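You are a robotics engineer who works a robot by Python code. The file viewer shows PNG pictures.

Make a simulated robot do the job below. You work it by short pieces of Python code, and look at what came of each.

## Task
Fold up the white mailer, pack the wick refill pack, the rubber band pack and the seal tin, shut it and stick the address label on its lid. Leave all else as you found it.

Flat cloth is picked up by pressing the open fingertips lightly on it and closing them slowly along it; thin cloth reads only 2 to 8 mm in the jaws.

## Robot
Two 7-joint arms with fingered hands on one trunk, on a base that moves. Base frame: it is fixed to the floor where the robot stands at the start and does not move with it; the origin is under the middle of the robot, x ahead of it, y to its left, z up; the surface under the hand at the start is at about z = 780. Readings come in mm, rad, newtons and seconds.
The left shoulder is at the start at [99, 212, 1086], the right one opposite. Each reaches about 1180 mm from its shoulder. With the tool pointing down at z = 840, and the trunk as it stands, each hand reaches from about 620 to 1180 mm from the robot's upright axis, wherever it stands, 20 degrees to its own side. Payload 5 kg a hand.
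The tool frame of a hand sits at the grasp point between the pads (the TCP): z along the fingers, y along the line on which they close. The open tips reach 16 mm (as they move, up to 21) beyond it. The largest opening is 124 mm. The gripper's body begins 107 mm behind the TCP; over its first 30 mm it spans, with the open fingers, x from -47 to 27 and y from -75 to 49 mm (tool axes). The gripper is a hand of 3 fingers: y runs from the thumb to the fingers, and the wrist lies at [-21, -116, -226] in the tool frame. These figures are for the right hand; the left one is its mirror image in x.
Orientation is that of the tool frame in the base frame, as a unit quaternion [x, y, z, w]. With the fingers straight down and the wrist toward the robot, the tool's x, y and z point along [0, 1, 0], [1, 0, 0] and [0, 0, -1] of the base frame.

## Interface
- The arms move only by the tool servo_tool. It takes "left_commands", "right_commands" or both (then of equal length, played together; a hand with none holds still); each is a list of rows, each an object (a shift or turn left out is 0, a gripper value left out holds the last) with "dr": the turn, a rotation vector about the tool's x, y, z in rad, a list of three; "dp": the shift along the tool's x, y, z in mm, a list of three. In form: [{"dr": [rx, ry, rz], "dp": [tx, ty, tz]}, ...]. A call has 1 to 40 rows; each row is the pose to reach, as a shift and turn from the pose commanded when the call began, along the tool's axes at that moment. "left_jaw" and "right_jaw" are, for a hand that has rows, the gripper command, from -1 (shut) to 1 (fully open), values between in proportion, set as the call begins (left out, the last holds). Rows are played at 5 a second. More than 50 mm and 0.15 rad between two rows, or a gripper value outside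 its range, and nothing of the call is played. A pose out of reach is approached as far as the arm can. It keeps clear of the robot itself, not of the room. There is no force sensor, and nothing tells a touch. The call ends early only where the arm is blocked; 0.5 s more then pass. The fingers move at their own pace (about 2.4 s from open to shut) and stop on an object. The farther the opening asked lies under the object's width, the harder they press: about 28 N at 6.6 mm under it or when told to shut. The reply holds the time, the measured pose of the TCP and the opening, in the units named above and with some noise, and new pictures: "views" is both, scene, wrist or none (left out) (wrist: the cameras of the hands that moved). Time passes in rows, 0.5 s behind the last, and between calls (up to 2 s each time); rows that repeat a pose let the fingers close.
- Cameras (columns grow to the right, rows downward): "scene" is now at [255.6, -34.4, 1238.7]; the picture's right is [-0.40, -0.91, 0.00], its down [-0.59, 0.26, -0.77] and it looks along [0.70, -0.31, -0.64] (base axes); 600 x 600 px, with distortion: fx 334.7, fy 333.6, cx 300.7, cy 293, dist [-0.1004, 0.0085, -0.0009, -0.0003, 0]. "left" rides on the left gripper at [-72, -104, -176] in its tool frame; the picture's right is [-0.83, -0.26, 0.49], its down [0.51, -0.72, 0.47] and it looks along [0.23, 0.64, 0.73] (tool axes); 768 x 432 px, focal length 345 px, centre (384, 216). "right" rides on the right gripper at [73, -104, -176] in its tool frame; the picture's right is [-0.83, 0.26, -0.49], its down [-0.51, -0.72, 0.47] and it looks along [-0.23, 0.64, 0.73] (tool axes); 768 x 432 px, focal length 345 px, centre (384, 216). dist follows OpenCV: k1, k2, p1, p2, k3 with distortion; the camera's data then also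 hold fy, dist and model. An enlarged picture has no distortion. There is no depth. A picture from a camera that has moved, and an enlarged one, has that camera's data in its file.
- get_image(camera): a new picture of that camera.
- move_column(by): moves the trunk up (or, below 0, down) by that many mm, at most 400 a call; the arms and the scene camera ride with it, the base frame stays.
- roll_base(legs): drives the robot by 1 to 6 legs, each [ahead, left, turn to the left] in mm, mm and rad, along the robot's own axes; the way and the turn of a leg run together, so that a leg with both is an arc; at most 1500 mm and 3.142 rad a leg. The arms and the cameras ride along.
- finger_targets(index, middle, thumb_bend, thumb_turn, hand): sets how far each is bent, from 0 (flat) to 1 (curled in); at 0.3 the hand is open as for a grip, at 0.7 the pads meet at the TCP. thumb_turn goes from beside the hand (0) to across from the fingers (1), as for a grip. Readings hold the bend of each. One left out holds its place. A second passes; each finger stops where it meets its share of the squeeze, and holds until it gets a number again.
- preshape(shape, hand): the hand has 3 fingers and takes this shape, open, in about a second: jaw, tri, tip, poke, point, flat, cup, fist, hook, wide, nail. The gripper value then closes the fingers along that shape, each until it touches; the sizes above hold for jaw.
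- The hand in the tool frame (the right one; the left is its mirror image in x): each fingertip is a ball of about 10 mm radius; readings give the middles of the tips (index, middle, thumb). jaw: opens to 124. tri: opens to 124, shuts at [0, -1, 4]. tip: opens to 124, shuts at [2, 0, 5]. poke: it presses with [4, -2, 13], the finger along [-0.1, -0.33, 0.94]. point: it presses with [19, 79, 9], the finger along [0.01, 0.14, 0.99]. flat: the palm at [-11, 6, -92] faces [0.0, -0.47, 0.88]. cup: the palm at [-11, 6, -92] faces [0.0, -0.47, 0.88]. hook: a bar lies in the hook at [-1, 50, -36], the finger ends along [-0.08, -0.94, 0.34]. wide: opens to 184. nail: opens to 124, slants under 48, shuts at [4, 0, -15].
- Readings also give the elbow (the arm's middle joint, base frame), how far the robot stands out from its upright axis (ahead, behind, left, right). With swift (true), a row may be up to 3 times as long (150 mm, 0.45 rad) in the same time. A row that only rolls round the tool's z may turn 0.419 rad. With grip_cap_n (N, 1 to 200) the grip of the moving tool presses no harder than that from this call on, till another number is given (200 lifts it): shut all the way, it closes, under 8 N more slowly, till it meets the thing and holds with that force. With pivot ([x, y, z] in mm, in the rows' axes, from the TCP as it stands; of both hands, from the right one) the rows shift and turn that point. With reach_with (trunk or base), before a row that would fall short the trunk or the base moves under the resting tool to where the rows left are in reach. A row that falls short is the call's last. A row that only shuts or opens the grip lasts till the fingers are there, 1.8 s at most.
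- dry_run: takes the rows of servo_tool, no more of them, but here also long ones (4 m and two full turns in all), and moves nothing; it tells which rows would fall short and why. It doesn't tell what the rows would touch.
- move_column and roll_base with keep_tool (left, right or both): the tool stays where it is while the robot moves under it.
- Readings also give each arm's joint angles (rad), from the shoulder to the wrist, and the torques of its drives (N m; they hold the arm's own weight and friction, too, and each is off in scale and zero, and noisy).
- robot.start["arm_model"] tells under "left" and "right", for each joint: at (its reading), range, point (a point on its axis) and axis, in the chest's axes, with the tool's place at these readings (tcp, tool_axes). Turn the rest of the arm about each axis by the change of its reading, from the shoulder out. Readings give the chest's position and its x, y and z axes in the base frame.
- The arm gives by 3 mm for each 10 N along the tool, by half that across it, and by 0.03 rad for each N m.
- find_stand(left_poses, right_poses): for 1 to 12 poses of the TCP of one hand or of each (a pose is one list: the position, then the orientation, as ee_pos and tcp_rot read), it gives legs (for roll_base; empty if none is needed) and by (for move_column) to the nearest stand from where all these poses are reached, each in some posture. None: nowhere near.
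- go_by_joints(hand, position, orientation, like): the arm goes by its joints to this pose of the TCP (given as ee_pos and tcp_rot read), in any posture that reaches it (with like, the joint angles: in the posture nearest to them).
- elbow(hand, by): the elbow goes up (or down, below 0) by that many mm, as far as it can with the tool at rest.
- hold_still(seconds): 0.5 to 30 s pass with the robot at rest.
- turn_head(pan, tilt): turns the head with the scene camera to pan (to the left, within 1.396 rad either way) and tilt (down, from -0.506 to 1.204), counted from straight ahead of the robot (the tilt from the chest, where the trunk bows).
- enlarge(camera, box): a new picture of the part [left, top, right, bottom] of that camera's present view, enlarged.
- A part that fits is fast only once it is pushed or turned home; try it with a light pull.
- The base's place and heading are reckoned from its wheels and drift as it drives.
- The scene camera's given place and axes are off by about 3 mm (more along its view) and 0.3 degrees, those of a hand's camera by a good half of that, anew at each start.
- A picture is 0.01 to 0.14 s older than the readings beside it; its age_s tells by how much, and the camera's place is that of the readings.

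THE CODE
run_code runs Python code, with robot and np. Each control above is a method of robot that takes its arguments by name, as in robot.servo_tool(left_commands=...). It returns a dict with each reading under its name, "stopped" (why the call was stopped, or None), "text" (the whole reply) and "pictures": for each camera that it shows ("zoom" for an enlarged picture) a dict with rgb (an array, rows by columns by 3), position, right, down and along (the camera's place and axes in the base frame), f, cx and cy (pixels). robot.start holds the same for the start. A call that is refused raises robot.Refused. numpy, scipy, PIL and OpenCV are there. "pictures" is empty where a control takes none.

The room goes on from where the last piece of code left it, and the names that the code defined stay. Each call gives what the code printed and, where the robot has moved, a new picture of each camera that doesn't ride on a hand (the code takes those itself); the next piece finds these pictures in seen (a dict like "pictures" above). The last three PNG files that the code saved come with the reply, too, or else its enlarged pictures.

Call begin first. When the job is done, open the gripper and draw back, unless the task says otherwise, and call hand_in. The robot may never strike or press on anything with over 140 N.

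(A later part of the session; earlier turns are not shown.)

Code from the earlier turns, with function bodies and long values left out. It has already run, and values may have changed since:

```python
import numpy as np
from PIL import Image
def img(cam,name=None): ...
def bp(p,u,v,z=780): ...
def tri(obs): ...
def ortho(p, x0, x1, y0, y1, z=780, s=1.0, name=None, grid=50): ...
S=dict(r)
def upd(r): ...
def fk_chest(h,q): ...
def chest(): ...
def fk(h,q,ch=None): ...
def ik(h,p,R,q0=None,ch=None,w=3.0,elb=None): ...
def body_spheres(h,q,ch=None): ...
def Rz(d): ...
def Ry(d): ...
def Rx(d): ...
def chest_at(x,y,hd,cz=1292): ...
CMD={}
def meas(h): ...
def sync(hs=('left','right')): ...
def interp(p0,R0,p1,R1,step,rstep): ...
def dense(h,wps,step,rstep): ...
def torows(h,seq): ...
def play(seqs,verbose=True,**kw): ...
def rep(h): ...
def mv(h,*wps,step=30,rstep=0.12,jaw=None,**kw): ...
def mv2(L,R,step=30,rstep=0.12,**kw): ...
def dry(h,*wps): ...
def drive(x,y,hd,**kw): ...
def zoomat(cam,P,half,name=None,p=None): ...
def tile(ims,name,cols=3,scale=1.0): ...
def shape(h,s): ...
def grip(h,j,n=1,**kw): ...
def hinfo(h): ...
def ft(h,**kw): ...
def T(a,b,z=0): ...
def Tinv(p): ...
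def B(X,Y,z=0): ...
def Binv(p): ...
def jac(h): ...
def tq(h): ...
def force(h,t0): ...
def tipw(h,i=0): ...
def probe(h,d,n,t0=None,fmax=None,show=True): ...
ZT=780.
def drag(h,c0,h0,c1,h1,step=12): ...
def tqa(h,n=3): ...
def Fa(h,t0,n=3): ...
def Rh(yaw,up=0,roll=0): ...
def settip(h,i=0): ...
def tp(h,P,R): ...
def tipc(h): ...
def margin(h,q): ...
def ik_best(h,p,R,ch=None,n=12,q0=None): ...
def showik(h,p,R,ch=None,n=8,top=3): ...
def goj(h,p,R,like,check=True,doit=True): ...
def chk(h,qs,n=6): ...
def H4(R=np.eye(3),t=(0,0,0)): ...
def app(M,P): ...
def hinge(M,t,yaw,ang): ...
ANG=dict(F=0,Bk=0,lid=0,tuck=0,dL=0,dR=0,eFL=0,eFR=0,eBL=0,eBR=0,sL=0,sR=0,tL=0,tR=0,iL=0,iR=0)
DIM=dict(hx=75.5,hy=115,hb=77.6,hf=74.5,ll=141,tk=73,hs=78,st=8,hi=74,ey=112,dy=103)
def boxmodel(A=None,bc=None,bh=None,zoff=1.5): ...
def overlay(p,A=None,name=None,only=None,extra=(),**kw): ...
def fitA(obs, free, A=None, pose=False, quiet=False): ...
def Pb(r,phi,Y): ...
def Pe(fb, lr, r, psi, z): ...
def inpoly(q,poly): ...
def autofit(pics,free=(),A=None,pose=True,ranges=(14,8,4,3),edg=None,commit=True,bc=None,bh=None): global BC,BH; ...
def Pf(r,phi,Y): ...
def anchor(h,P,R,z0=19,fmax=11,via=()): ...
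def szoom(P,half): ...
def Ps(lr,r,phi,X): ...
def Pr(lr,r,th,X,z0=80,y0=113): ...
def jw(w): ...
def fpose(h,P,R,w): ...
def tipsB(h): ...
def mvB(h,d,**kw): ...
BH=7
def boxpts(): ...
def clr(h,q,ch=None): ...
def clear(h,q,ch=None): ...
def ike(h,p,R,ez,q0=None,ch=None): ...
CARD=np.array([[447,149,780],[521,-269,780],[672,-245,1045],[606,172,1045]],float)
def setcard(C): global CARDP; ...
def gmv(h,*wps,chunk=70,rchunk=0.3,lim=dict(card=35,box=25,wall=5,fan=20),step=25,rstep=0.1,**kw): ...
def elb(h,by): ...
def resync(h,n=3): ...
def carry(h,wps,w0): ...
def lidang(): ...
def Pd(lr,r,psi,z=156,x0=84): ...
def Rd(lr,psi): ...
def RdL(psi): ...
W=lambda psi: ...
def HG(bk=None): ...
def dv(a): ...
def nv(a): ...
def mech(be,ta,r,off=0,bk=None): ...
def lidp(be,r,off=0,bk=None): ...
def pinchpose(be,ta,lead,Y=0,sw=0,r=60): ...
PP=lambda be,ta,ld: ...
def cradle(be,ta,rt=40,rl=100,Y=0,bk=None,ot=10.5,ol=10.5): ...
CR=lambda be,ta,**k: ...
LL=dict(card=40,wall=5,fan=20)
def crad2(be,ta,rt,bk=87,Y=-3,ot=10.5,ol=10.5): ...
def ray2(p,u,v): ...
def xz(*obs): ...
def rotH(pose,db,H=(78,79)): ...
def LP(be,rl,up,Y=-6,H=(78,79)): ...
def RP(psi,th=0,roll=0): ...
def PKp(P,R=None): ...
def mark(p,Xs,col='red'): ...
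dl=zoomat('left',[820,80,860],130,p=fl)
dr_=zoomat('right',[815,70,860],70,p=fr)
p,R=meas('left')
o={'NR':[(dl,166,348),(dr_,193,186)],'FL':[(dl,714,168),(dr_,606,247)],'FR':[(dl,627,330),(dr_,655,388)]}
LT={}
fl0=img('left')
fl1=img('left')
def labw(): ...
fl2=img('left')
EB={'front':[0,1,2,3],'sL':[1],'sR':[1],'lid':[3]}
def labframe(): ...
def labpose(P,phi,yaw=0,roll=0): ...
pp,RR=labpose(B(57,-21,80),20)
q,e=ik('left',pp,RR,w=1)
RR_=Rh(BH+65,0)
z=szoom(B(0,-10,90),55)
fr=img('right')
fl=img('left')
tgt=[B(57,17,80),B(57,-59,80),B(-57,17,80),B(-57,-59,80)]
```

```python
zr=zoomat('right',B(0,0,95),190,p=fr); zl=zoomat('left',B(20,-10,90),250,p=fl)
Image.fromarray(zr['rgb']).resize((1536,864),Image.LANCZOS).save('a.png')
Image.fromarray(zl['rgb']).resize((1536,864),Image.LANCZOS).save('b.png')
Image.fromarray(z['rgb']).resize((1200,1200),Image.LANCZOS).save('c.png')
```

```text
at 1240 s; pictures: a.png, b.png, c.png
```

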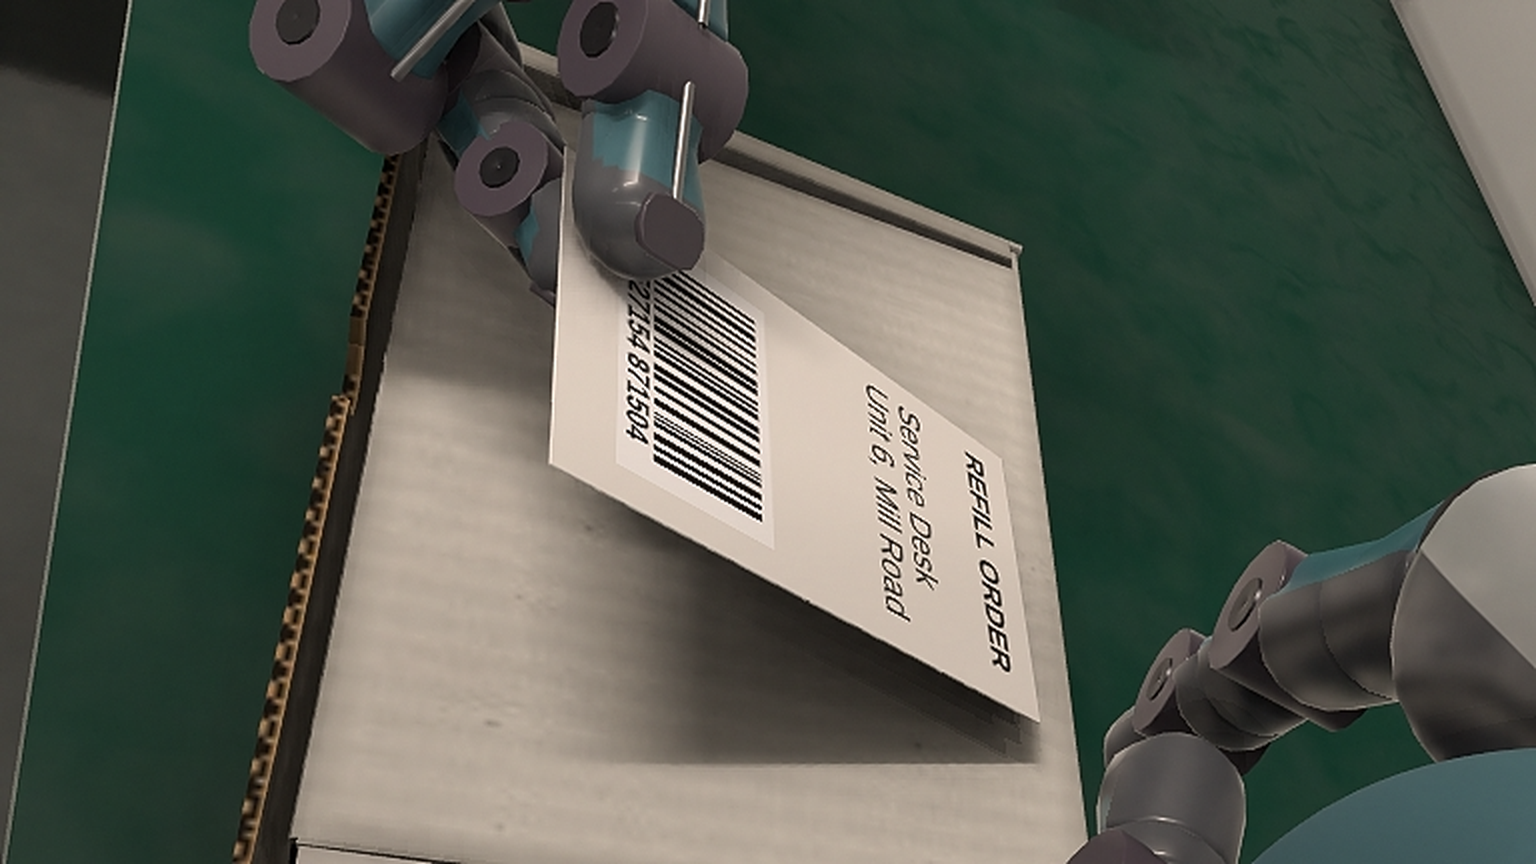

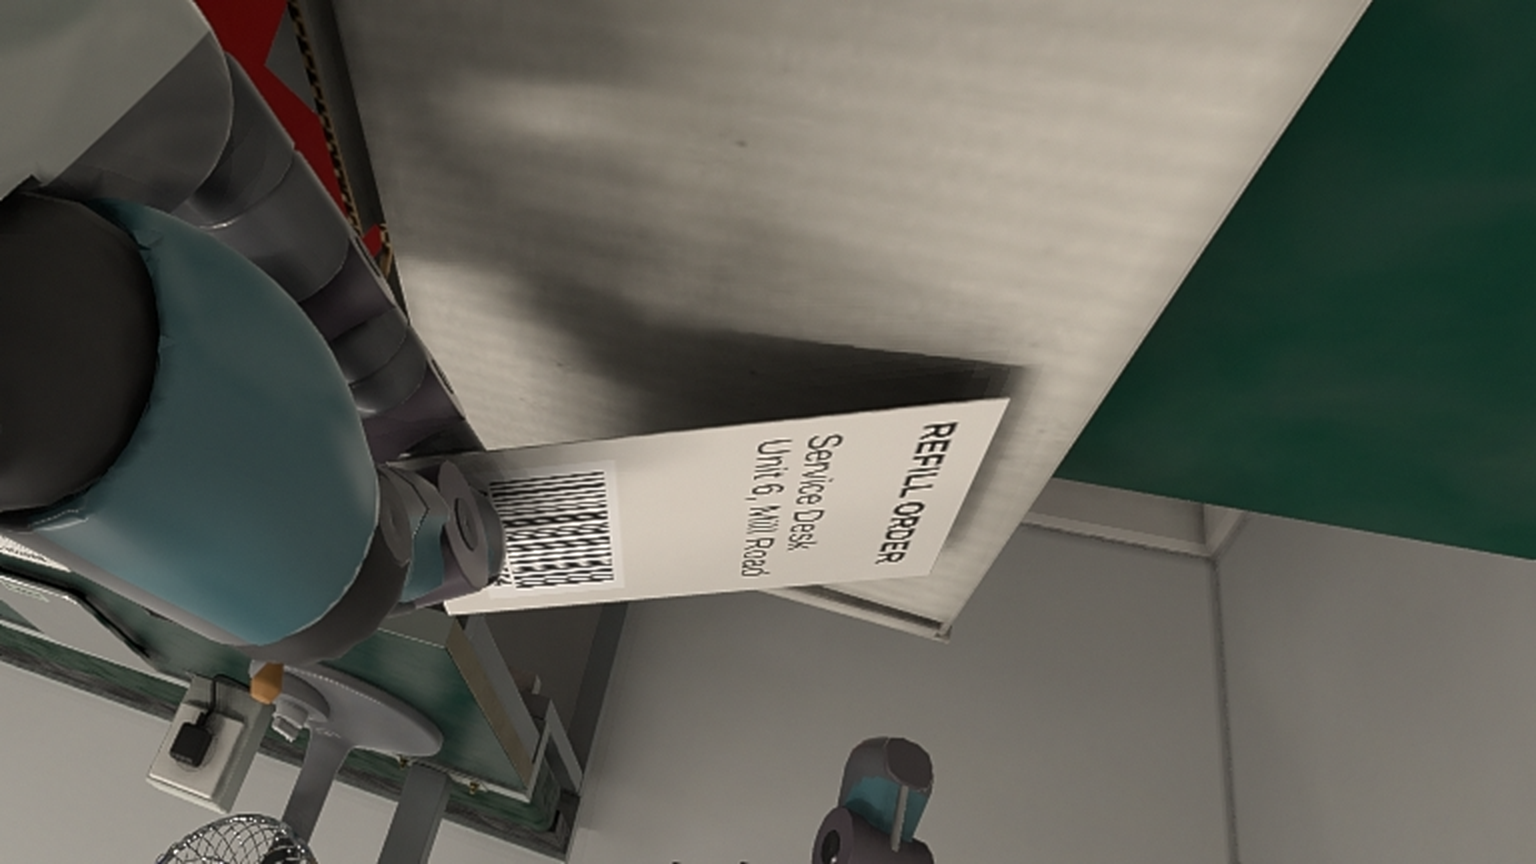

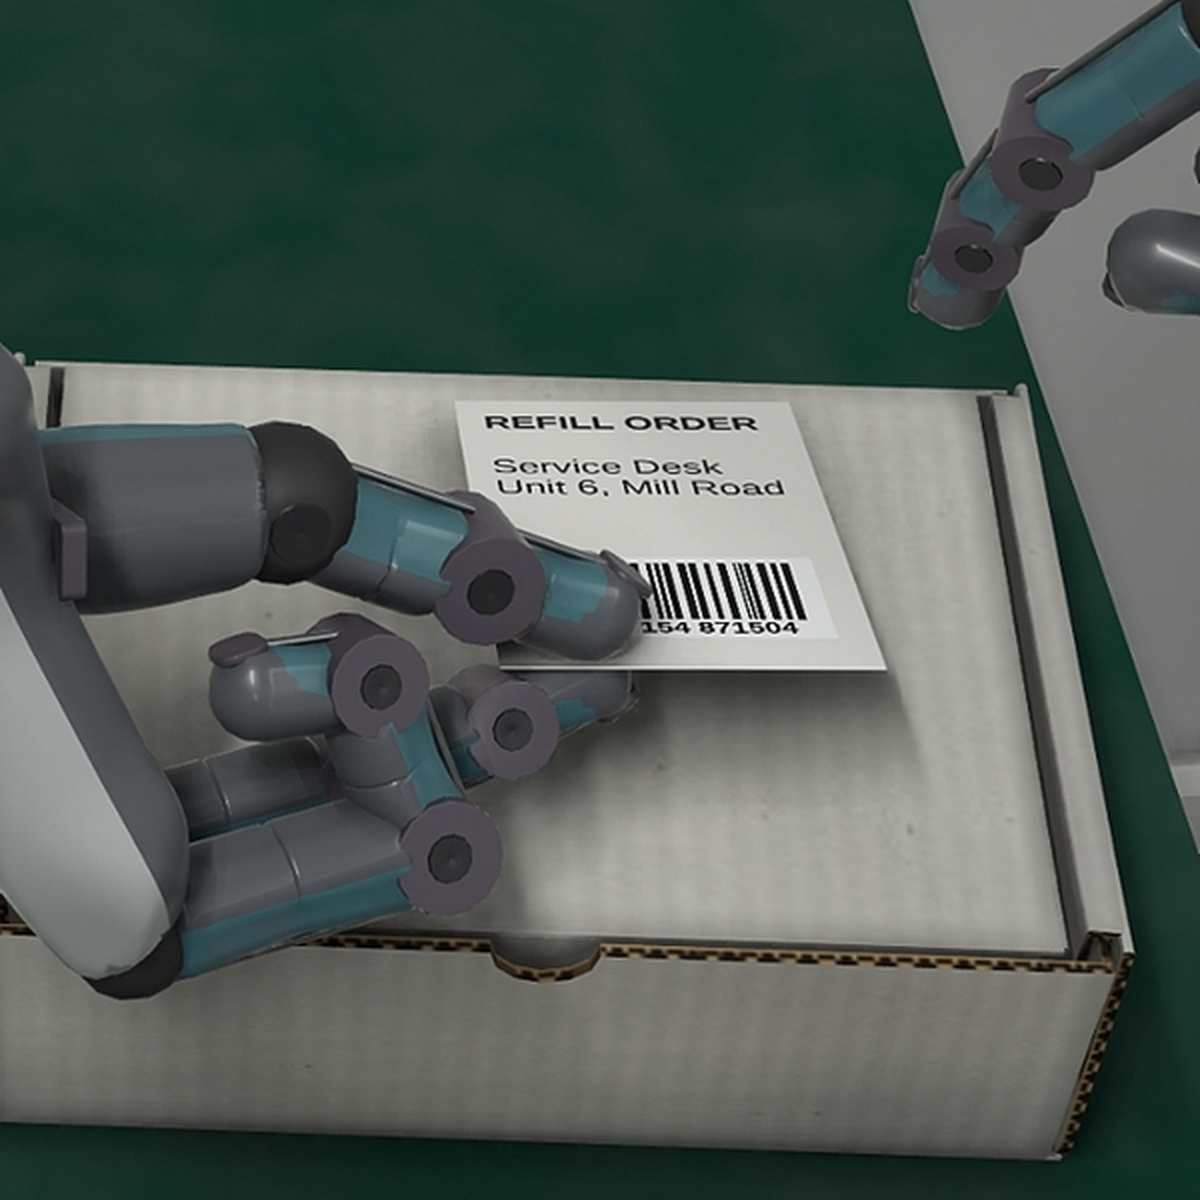

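```python
h=lambda p,u,v:(p,u/2,v/2)
o={'FL':[h(zr,1001,459),h(zl,1009,398),h(z,455,402)],'FR':[h(zr,1039,721),h(zl,931,574),h(z,789,403)],'NR':[h(zr,550,462),h(zl,448,613),h(z,886,669)],'NL':[h(zr,565,146),h(z,500,668)]}
LW={}
for k,v in o.items():
    X,e=tri(v); LW[k]=X; print(k,Binv(X).round(1),e.round(1),' two hand cams',Binv(tri(v[:2])[0]).round(1))
for k,v in {'lidBL':[h(zr,1011,268),h(z,63,368)],'lidBR':[h(zl,940,621),h(z,977,396)],'lidFR':[h(zr,292,836),h(z,1066,949)],'spot':[h(zr,491,723),h(z,910,829)],'spot2':[h(zr,587,527),h(z,659,768)]}.items():
    X,e=tri(v); print(k,Binv(X).round(1),e.round(1))
for k,v in {'idxDIP':[h(zr,500,168),h(z,512,730)],'midDIP':[h(zr,298,15),h(z,381,686)]}.items():
    X,e=tri(v); print(k,Binv(X).round(1),e.round(1))
print(tipsB('left'),S['left_fingertips'])
```

```text
FL [56.8 17.8 90. ] [2.2 1.5 2.6]  two hand cams [57.5 20.4 90.5]
FR [ 60.6 -57.8  89. ] [2.2 1.3 2.7]  two hand cams [ 61.5 -55.4  89.4]
NR [-45.7 -62.9 130.7] [2.  1.4 1.8]  two hand cams [-44.9 -60.2 130.5]
NL [-50.7  11.8 134. ] [1.1 1.1]  two hand cams [-50.7  11.8 134. ]
lidBL [ 69.5 105.5  82.9] [1.3 1.3]
lidBR [  73.7 -105.8   76.5] [0.3 0.3]
lidFR [ -72.3 -103.9   76.7] [0.9 0.9]
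spot [-45.7 -75.8  77.9] [1. 1.]
spot2 [-33.2 -25.1  78.9] [1.1 1.1]
idxDIP [-60.1   9.3 126.8] [1. 1.]
midDIP [-81.1  28.2 142. ] [16. 16.]
[[-40.3  -5.1 122.1]
 [-72.7  59.8 155.3]
 [-34.9  -5.2 137.6]] [[-4.4, 5.8, 5.9], [12.7, -3.1, -71.5], [0.1, -9.9, 4.4]]
at 1240 s; pictures: none, as the robot has not moved
```

```python
p,R=CMD['left']
for k,v in dict(FL=(57.2,19,90.3),FR=(61,-56.6,89.2),NR=(-45.3,-61.5,130.8),NL=(-49.2,14,132.2)).items(): LT[k]=R.T@(B(*v)-p)
t0L=tqa('left',1)
mv('left',labpose(B(56,-21,85),20.5),step=4,rstep=0.03,verbose=False)
mv('left',labpose(B(56,-21,79),20.5),step=2.5)
print(force('left',t0L))
mv('right',tp('right',B(52,-45,112),RR_),tp('right',B(48.5,-26,99),RR_),step=14)
z=szoom(B(0,-10,90),45); fr=img('right'); fl=img('left')
zr=zoomat('right',B(10,-20,90),150,p=fr); zl=zoomat('left',B(30,-20,90),170,p=fl)
print(tipsB('right')[0])
tile([mark(z,labw()),mark(zr,labw()),mark(zl,labw())],'a.png',2,1)
```

```text
left pos [ 572.4 -701.4  897.2] err [-1.5 -1.2 -0.4] rerr [-0.  2. -2.] w 0.0 clr card 142 fore, box -3 fing, fan 715 fing, wall 415 cam, table 61 fing q [1.37, 0.71, -1.42, 1.81, -1.34, 0.85, -0.19]
[0.1 1.1 1.1]
right pos [ 657.1 -804.5  878.3] err [2.3 1.5 0.2] rerr [ 1. -4. -1.] w 118.8 clr card 469 fing, box 60 fing, fan 188 upper, wall 406 fing, table 135 thumb q [1.96, 0.9, -2.09, 1.73, 1.86, -0.48, -0.51]
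[ 50.4 -26.9  98.6]
at 1245 s; pictures: scene, a.png
```

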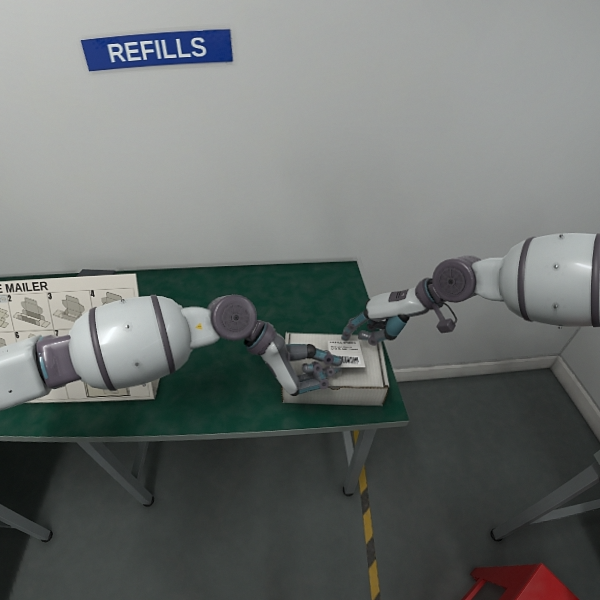

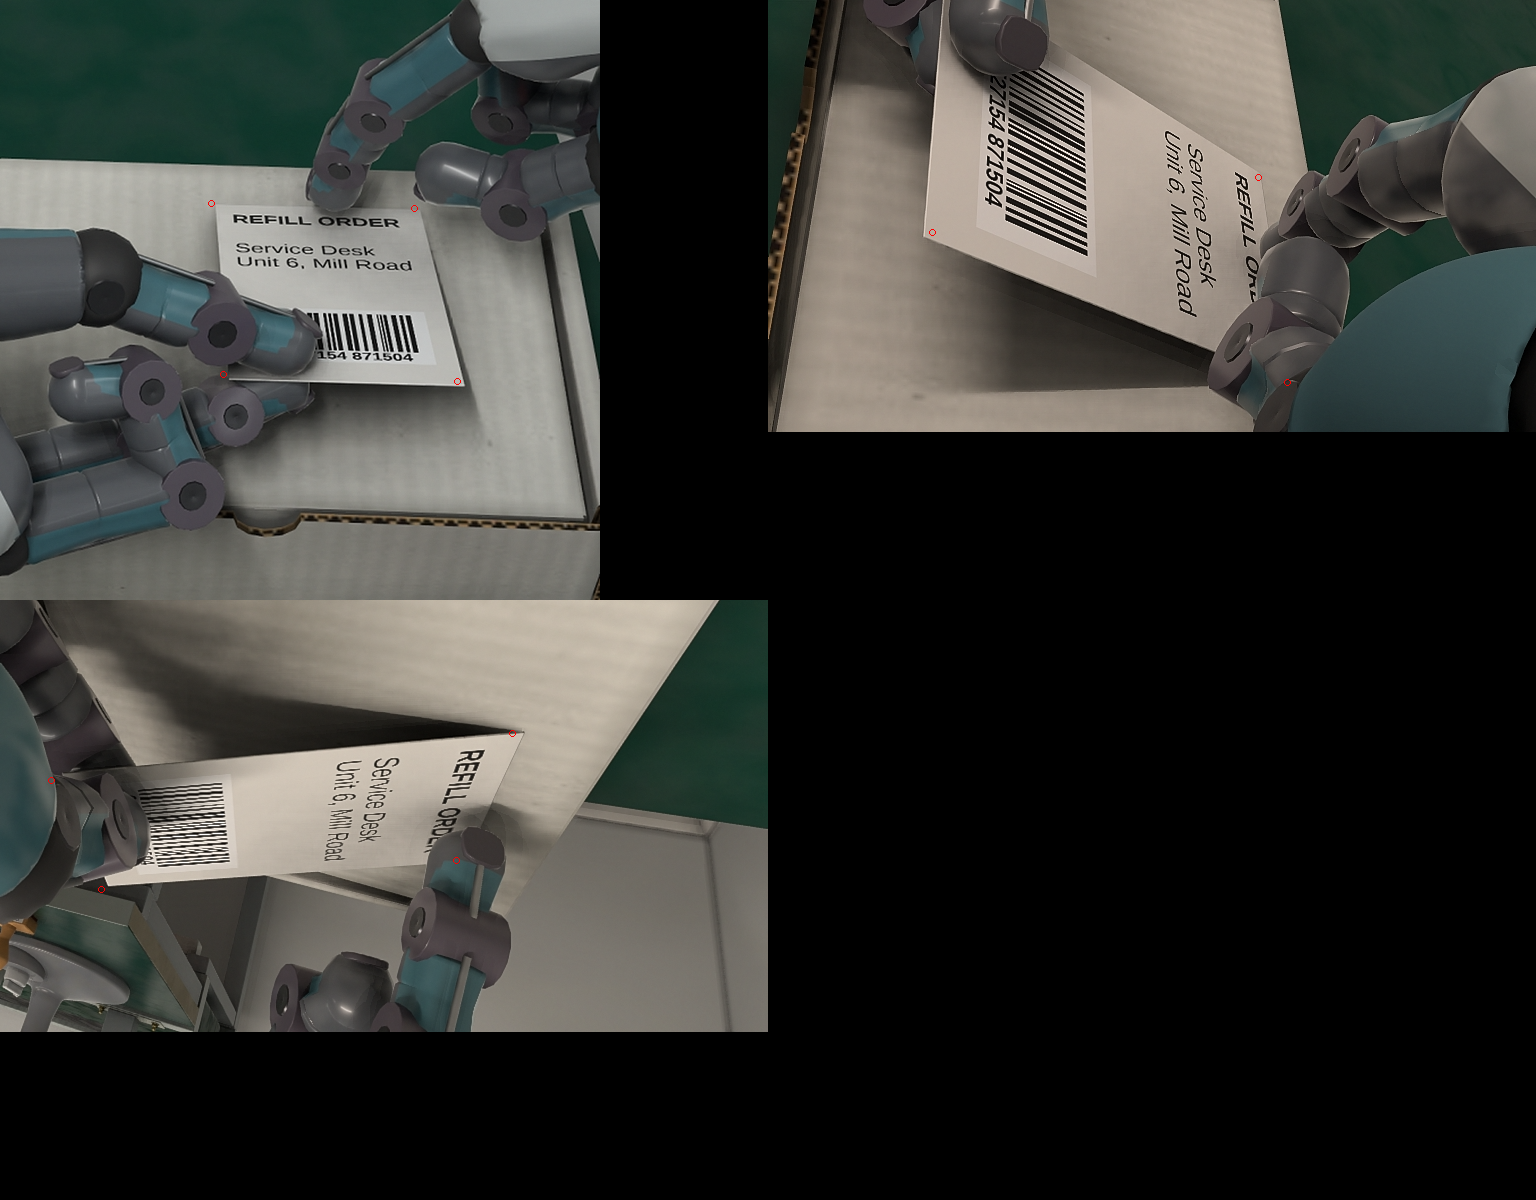

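```python
mvB('right',[-4.5,2,0],verbose=False)
t0R=tqa('right',3)
mvB('right',[0,0,-3.5],verbose=False)
for k in range(6):
    mvB('right',[0,0,-1.2],verbose=False); F=Fa('right',t0R,1); print(tipsB('right')[0].round(1),(meas('right')[0]-CMD['right'][0]).round(1),F.round(1))
    if F[2]>2.6: break
z=szoom(B(0,-10,90),45); fr=img('right'); fl=img('left')
zr=zoomat('right',B(10,-20,90),150,p=fr); zl=zoomat('left',B(30,-20,90),170,p=fl)
tile([mark(z,labw()),mark(zr,labw()),mark(zl,labw())],'a.png',2,1)
```

```text
[ 45.4 -25.2  94.2] [1.9 1.3 0.5] [ 0.5  1.2 -1. ]
[ 46.9 -24.5  92. ] [ 3.2  2.1 -0.5] [-0.5  0.6  1.2]
[ 46.9 -25.   92.1] [2.7 0.6 0.8] [-0.2  0.4  2.5]
[ 45.9 -24.2  92.2] [3.  1.  1.3] [1.5 1.  2.2]
[ 46.  -24.1  92. ] [2.9 1.2 2. ] [1.7 1.3 2.6]
at 1252 s; pictures: scene, a.png
```

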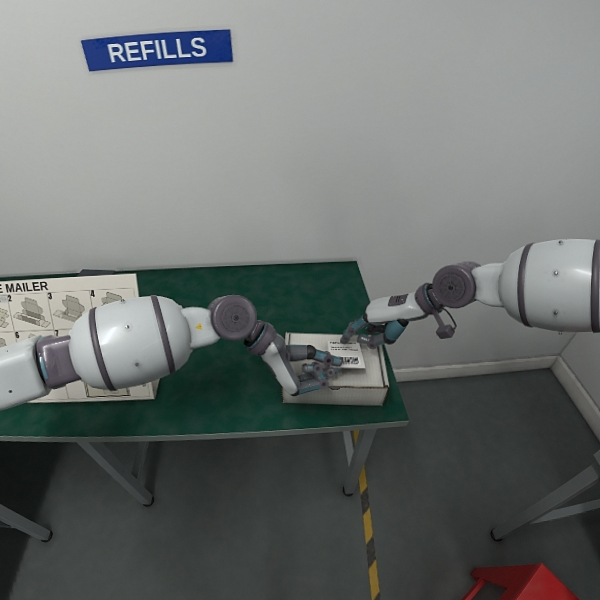

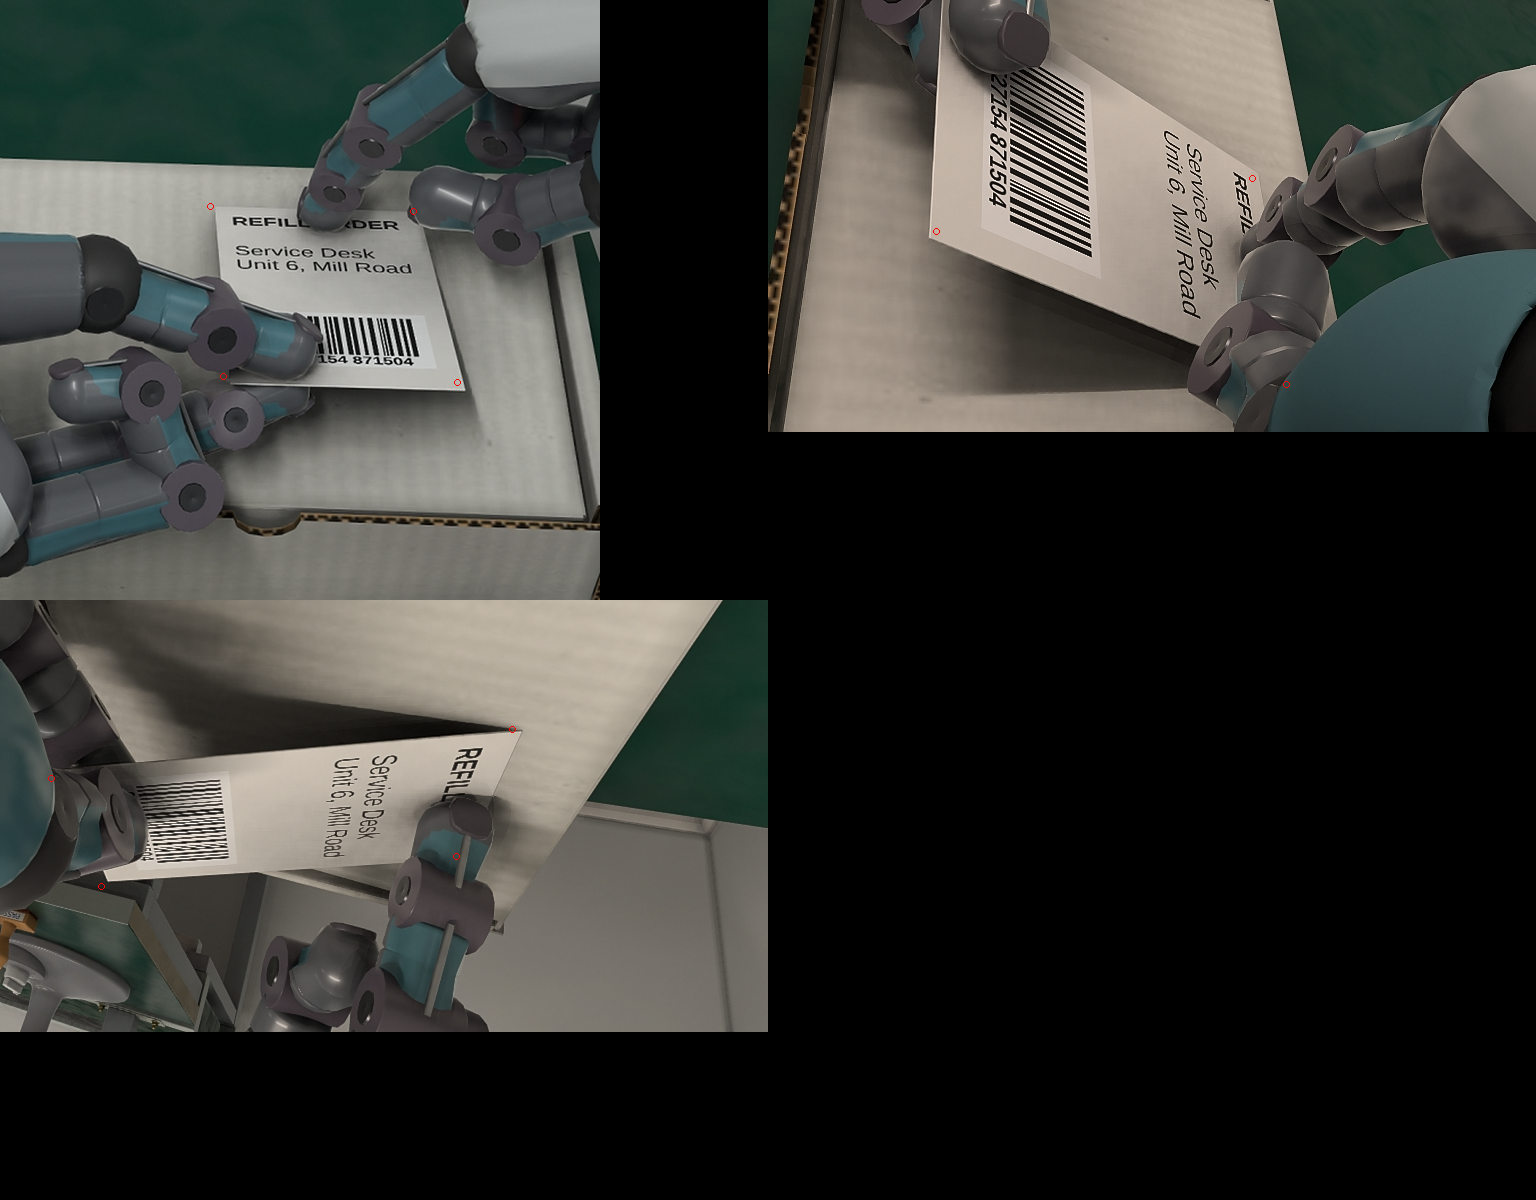

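```python
pL=CMD['left'][0].copy(); pR=CMD['right'][0].copy(); Q=Rz(BH)
play({'left':[(pL+Q@[0,0,1.5*k],CMD['left'][1]) for k in (1,2,3,3)]},left_jaw=jw(12),verbose=False)
print(S['left_gripper_width'],tipsB('left'))
z1=szoom(B(0,-10,90),45)
mv2([pL+Q@[-12,2,6]],[pR+[0,0,-0.6]],step=3,verbose=False)
z2=szoom(B(0,-10,90),45); zr=zoomat('right',B(10,-20,90),150)
tile([Image.fromarray(k['rgb']) for k in (z1,z2,zr)],'a.png',2,1)
```

```text
17.2 [[-54.2  -2.9 103.3]
 [-71.4  55.9 144.7]
 [-35.3  -2.8 135.6]]
at 1255 s; pictures: scene, a.png
```

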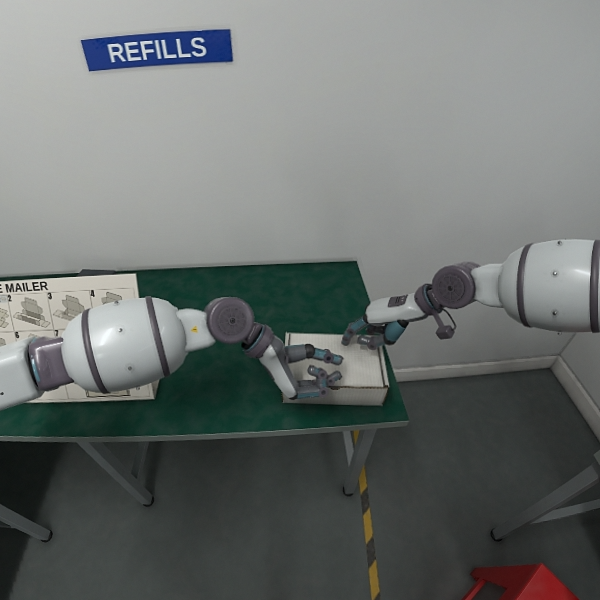

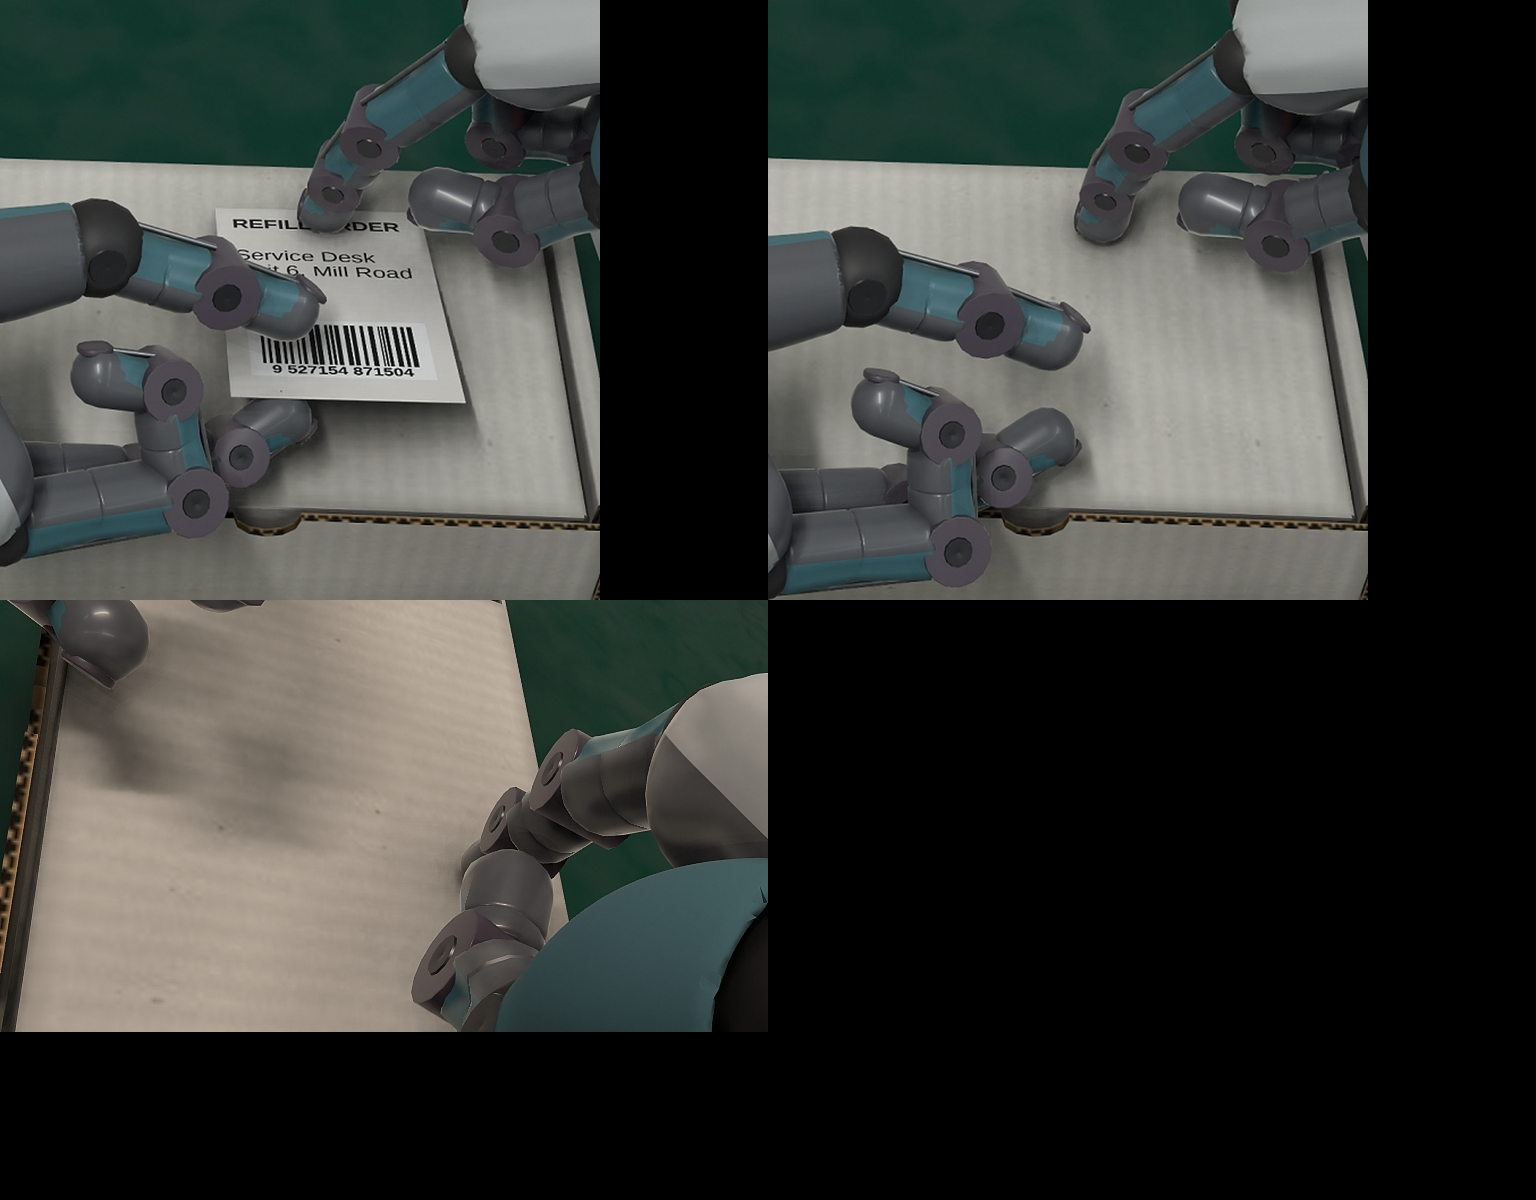

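```python
print(tipsB('right')[0],Fa('right',t0R,2),(meas('right')[0]-CMD['right'][0]))
s=img('scene'); fr=img('right'); fl=img('left')
z=szoom(B(0,0,60),110)
tile([Image.fromarray(k['rgb']) for k in (s,z,fr,fl)],'a.png',2,1)
```

```text
[ 44.1 -23.4  91.3] [ 0.6  1.  -0.2] [ 1.8  1.5 -1.1]
at 1256 s; pictures: scene, a.png
```

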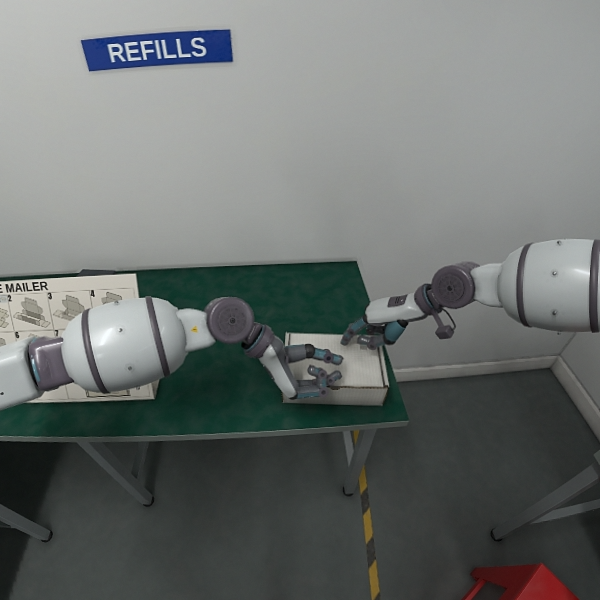

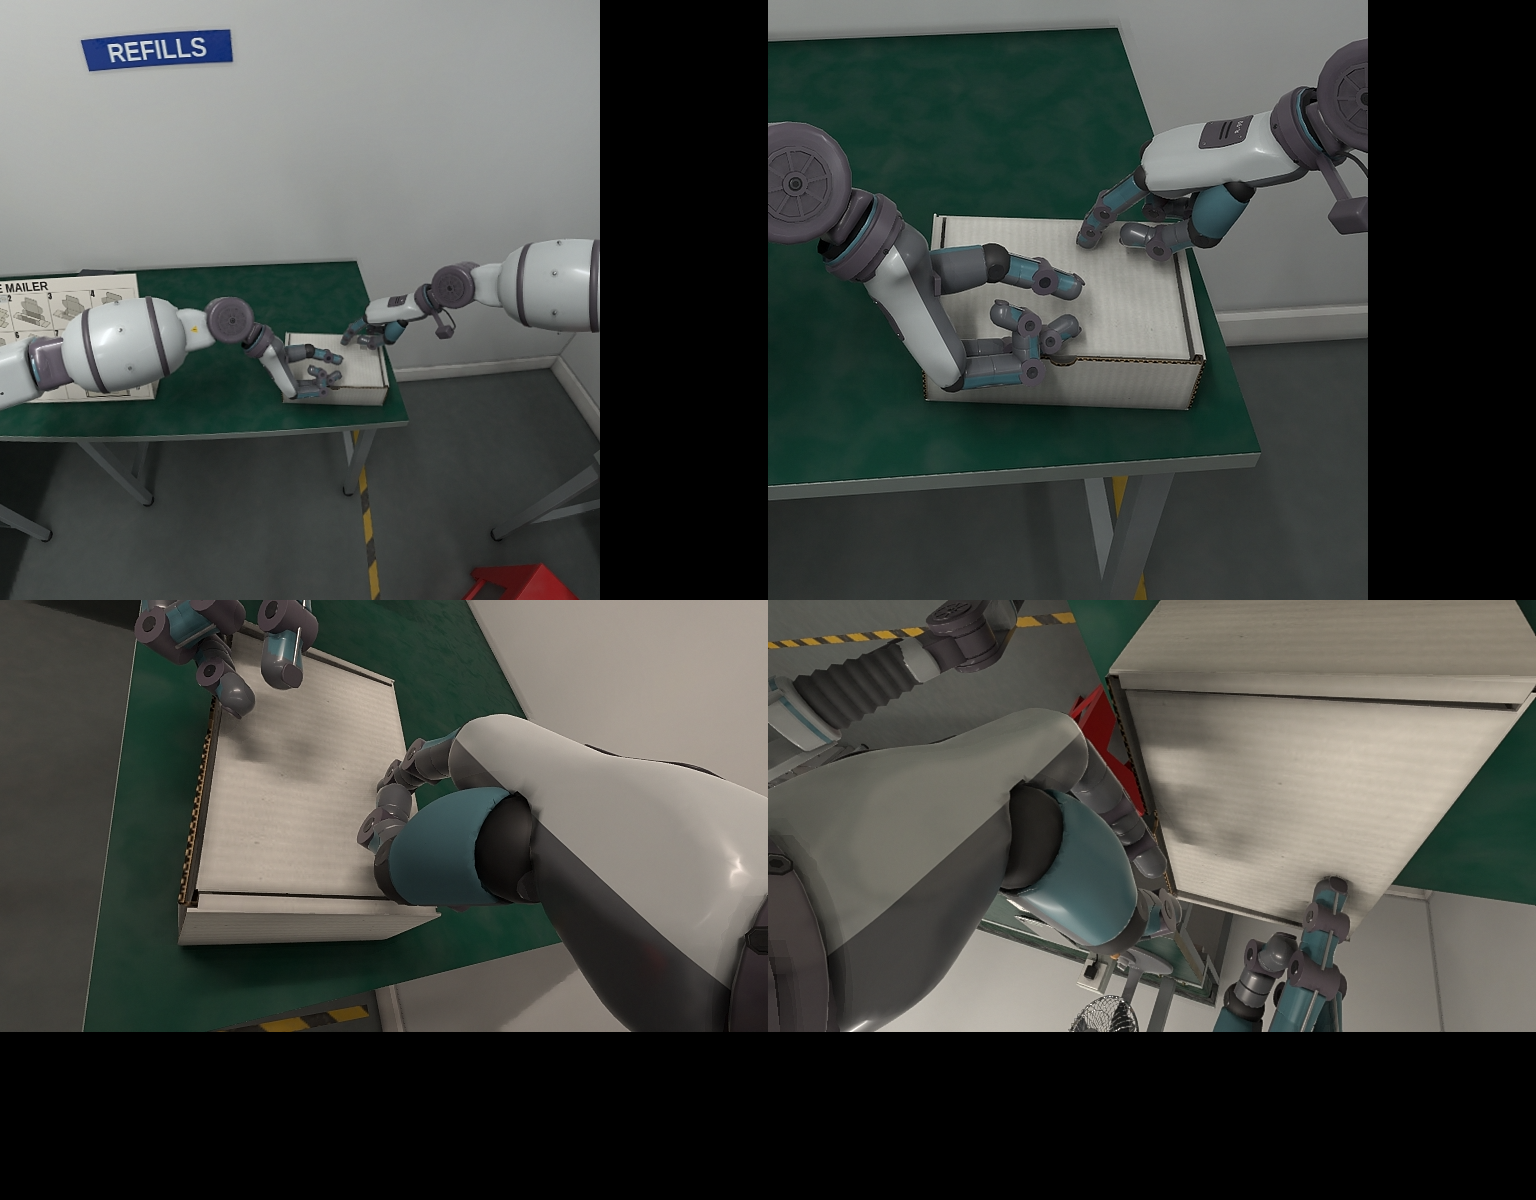

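```python
mvB('right',[0,0,25],step=8,verbose=False)
mvB('left',[-15,10,40],step=12,verbose=False)
gmv('left',CMD['left'][0]+np.array([30,150,170]),lim=LL)
gmv('right',tp('right',B(230,-60,200),Rh(BH+80,-5)),lim=LL)
z=szoom(B(0,0,70),60); fr=img('right')
gmv('right',tp('right',B(130,-200,260),Rh(BH+60,-5)),lim=LL)
fr2=img('right')
upd(robot.turn_head(pan=0.0,tilt=1.2)); s1=img('scene')
upd(robot.turn_head(pan=0.0,tilt=0.72))
tile([Image.fromarray(k['rgb']) for k in (z,s1,fr,fr2)],'a.png',2,1)
```

```text
left pos [ 576.3 -538.  1112.3] err [-0.3  0.9 -1.3] rerr [1. 2. 0.] w 12.3 clr card 146 cam, box 225 fing, fan 864 fing, wall 386 cam, table 276 fing q [1.56, 1.02, -1.21, 1.93, -1.03, 1.16, -0.22]
elbow [225.6, -45.0, 1222.2]
right pos [ 860.4 -835.   984.4] err [ 2.   0.9 -1.6] rerr [7. 1. 2.] w 119.1 clr card 531 fing, box 225 fing, fan 304 upper, wall 213 palm, table 240 fing q [1.92, 0.56, -1.81, 0.9, 2.26, -1.13, -1.21]
elbow [452.1, -1065.0, 1299.8]
right pos [ 735.  -976.8 1042.7] err [ 1.  -0.7 -3.3] rerr [ 1.  0. -0.] w 119.1 clr card 654 fing, box 253 fing, fan 189 upper, wall 347 fing, table 298 fing q [2.13, 1.03, -1.94, 1.49, 2.06, -0.95, -0.72]
elbow [309.6, -1246.6, 1352.5]
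at 1274 s; pictures: scene, a.png
```

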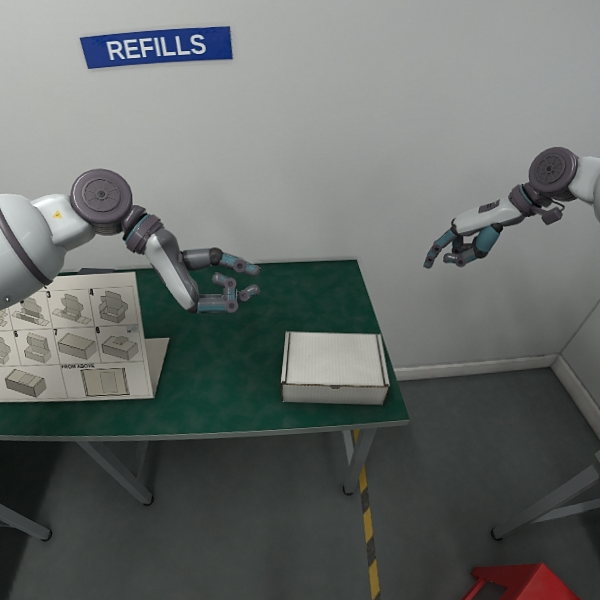

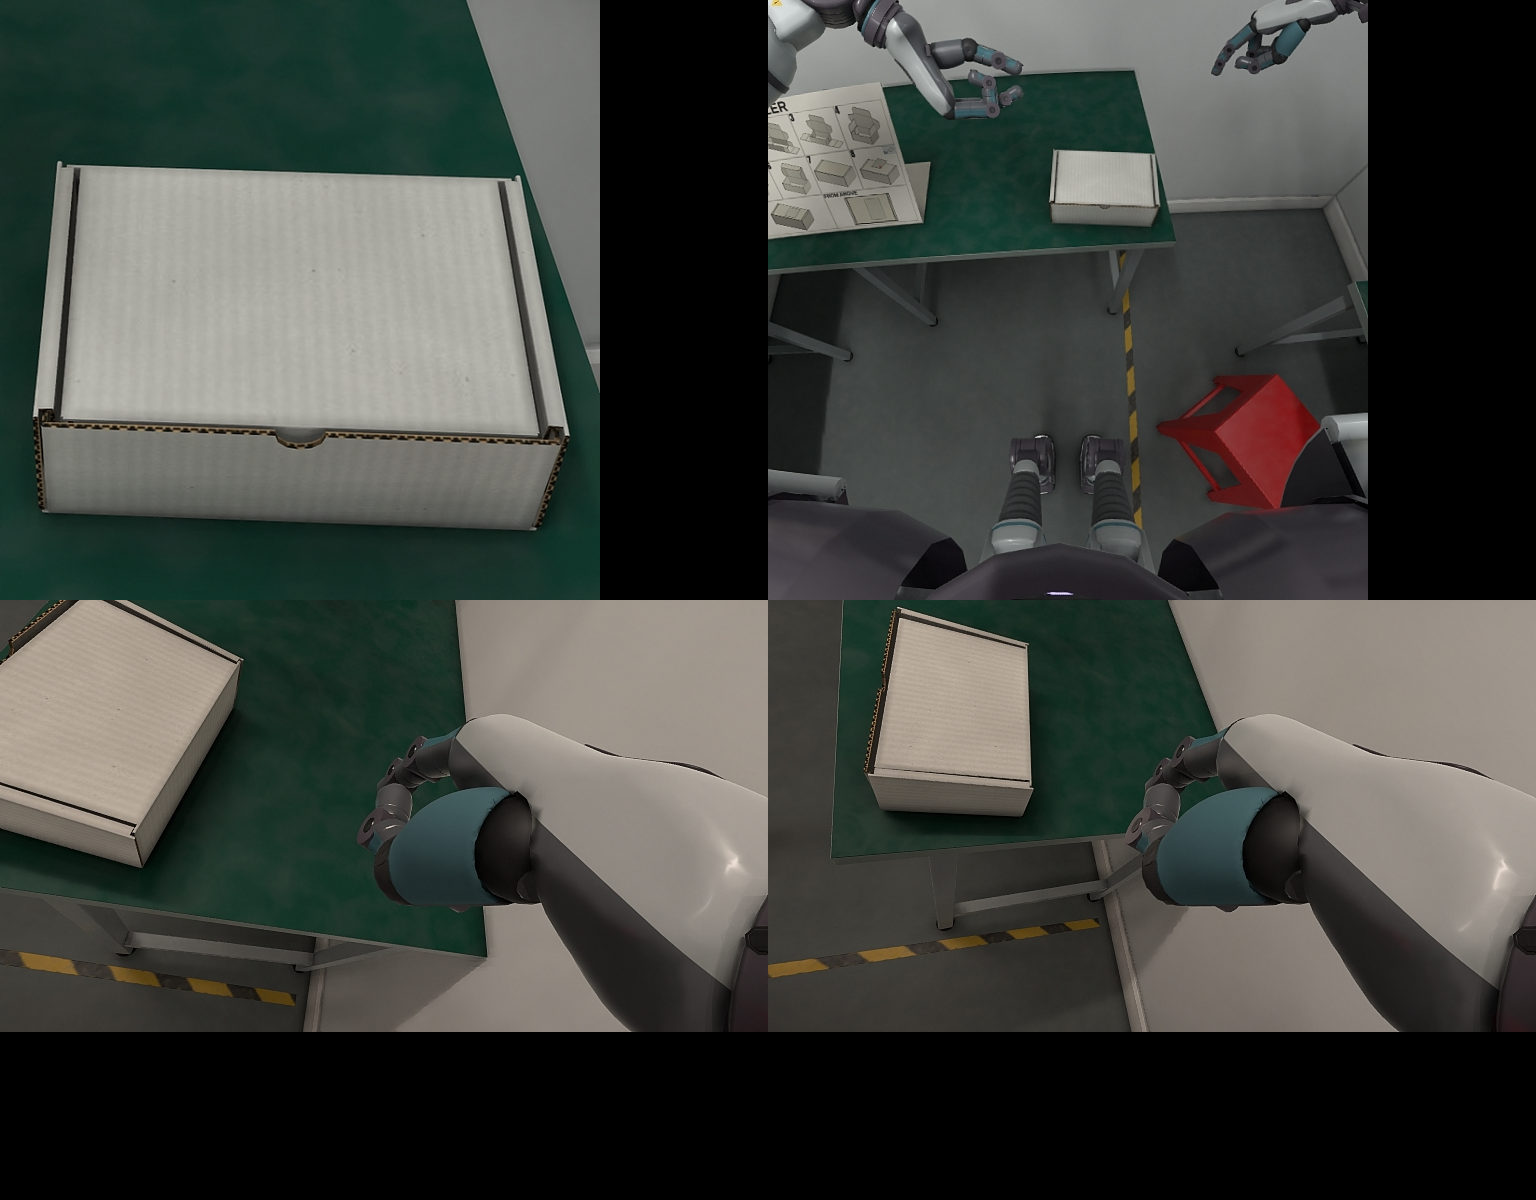

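```python
ims=[]
for pan,tilt in [(0.75,0.6),(1.35,1.0),(-1.35,1.0),(-0.7,0.7)]:
    upd(robot.turn_head(pan=pan,tilt=tilt)); ims.append(Image.fromarray(img('scene')['rgb']))
upd(robot.turn_head(pan=0.0,tilt=0.72))
zd=szoom(np.array([850,60,855]),35); ims.append(Image.fromarray(zd['rgb']))
ims.append(Image.fromarray(img('left')['rgb']).resize((600,338)))
tile(ims,'a.png',3,1)
```

```text
at 1283 s; pictures: scene, a.png
```

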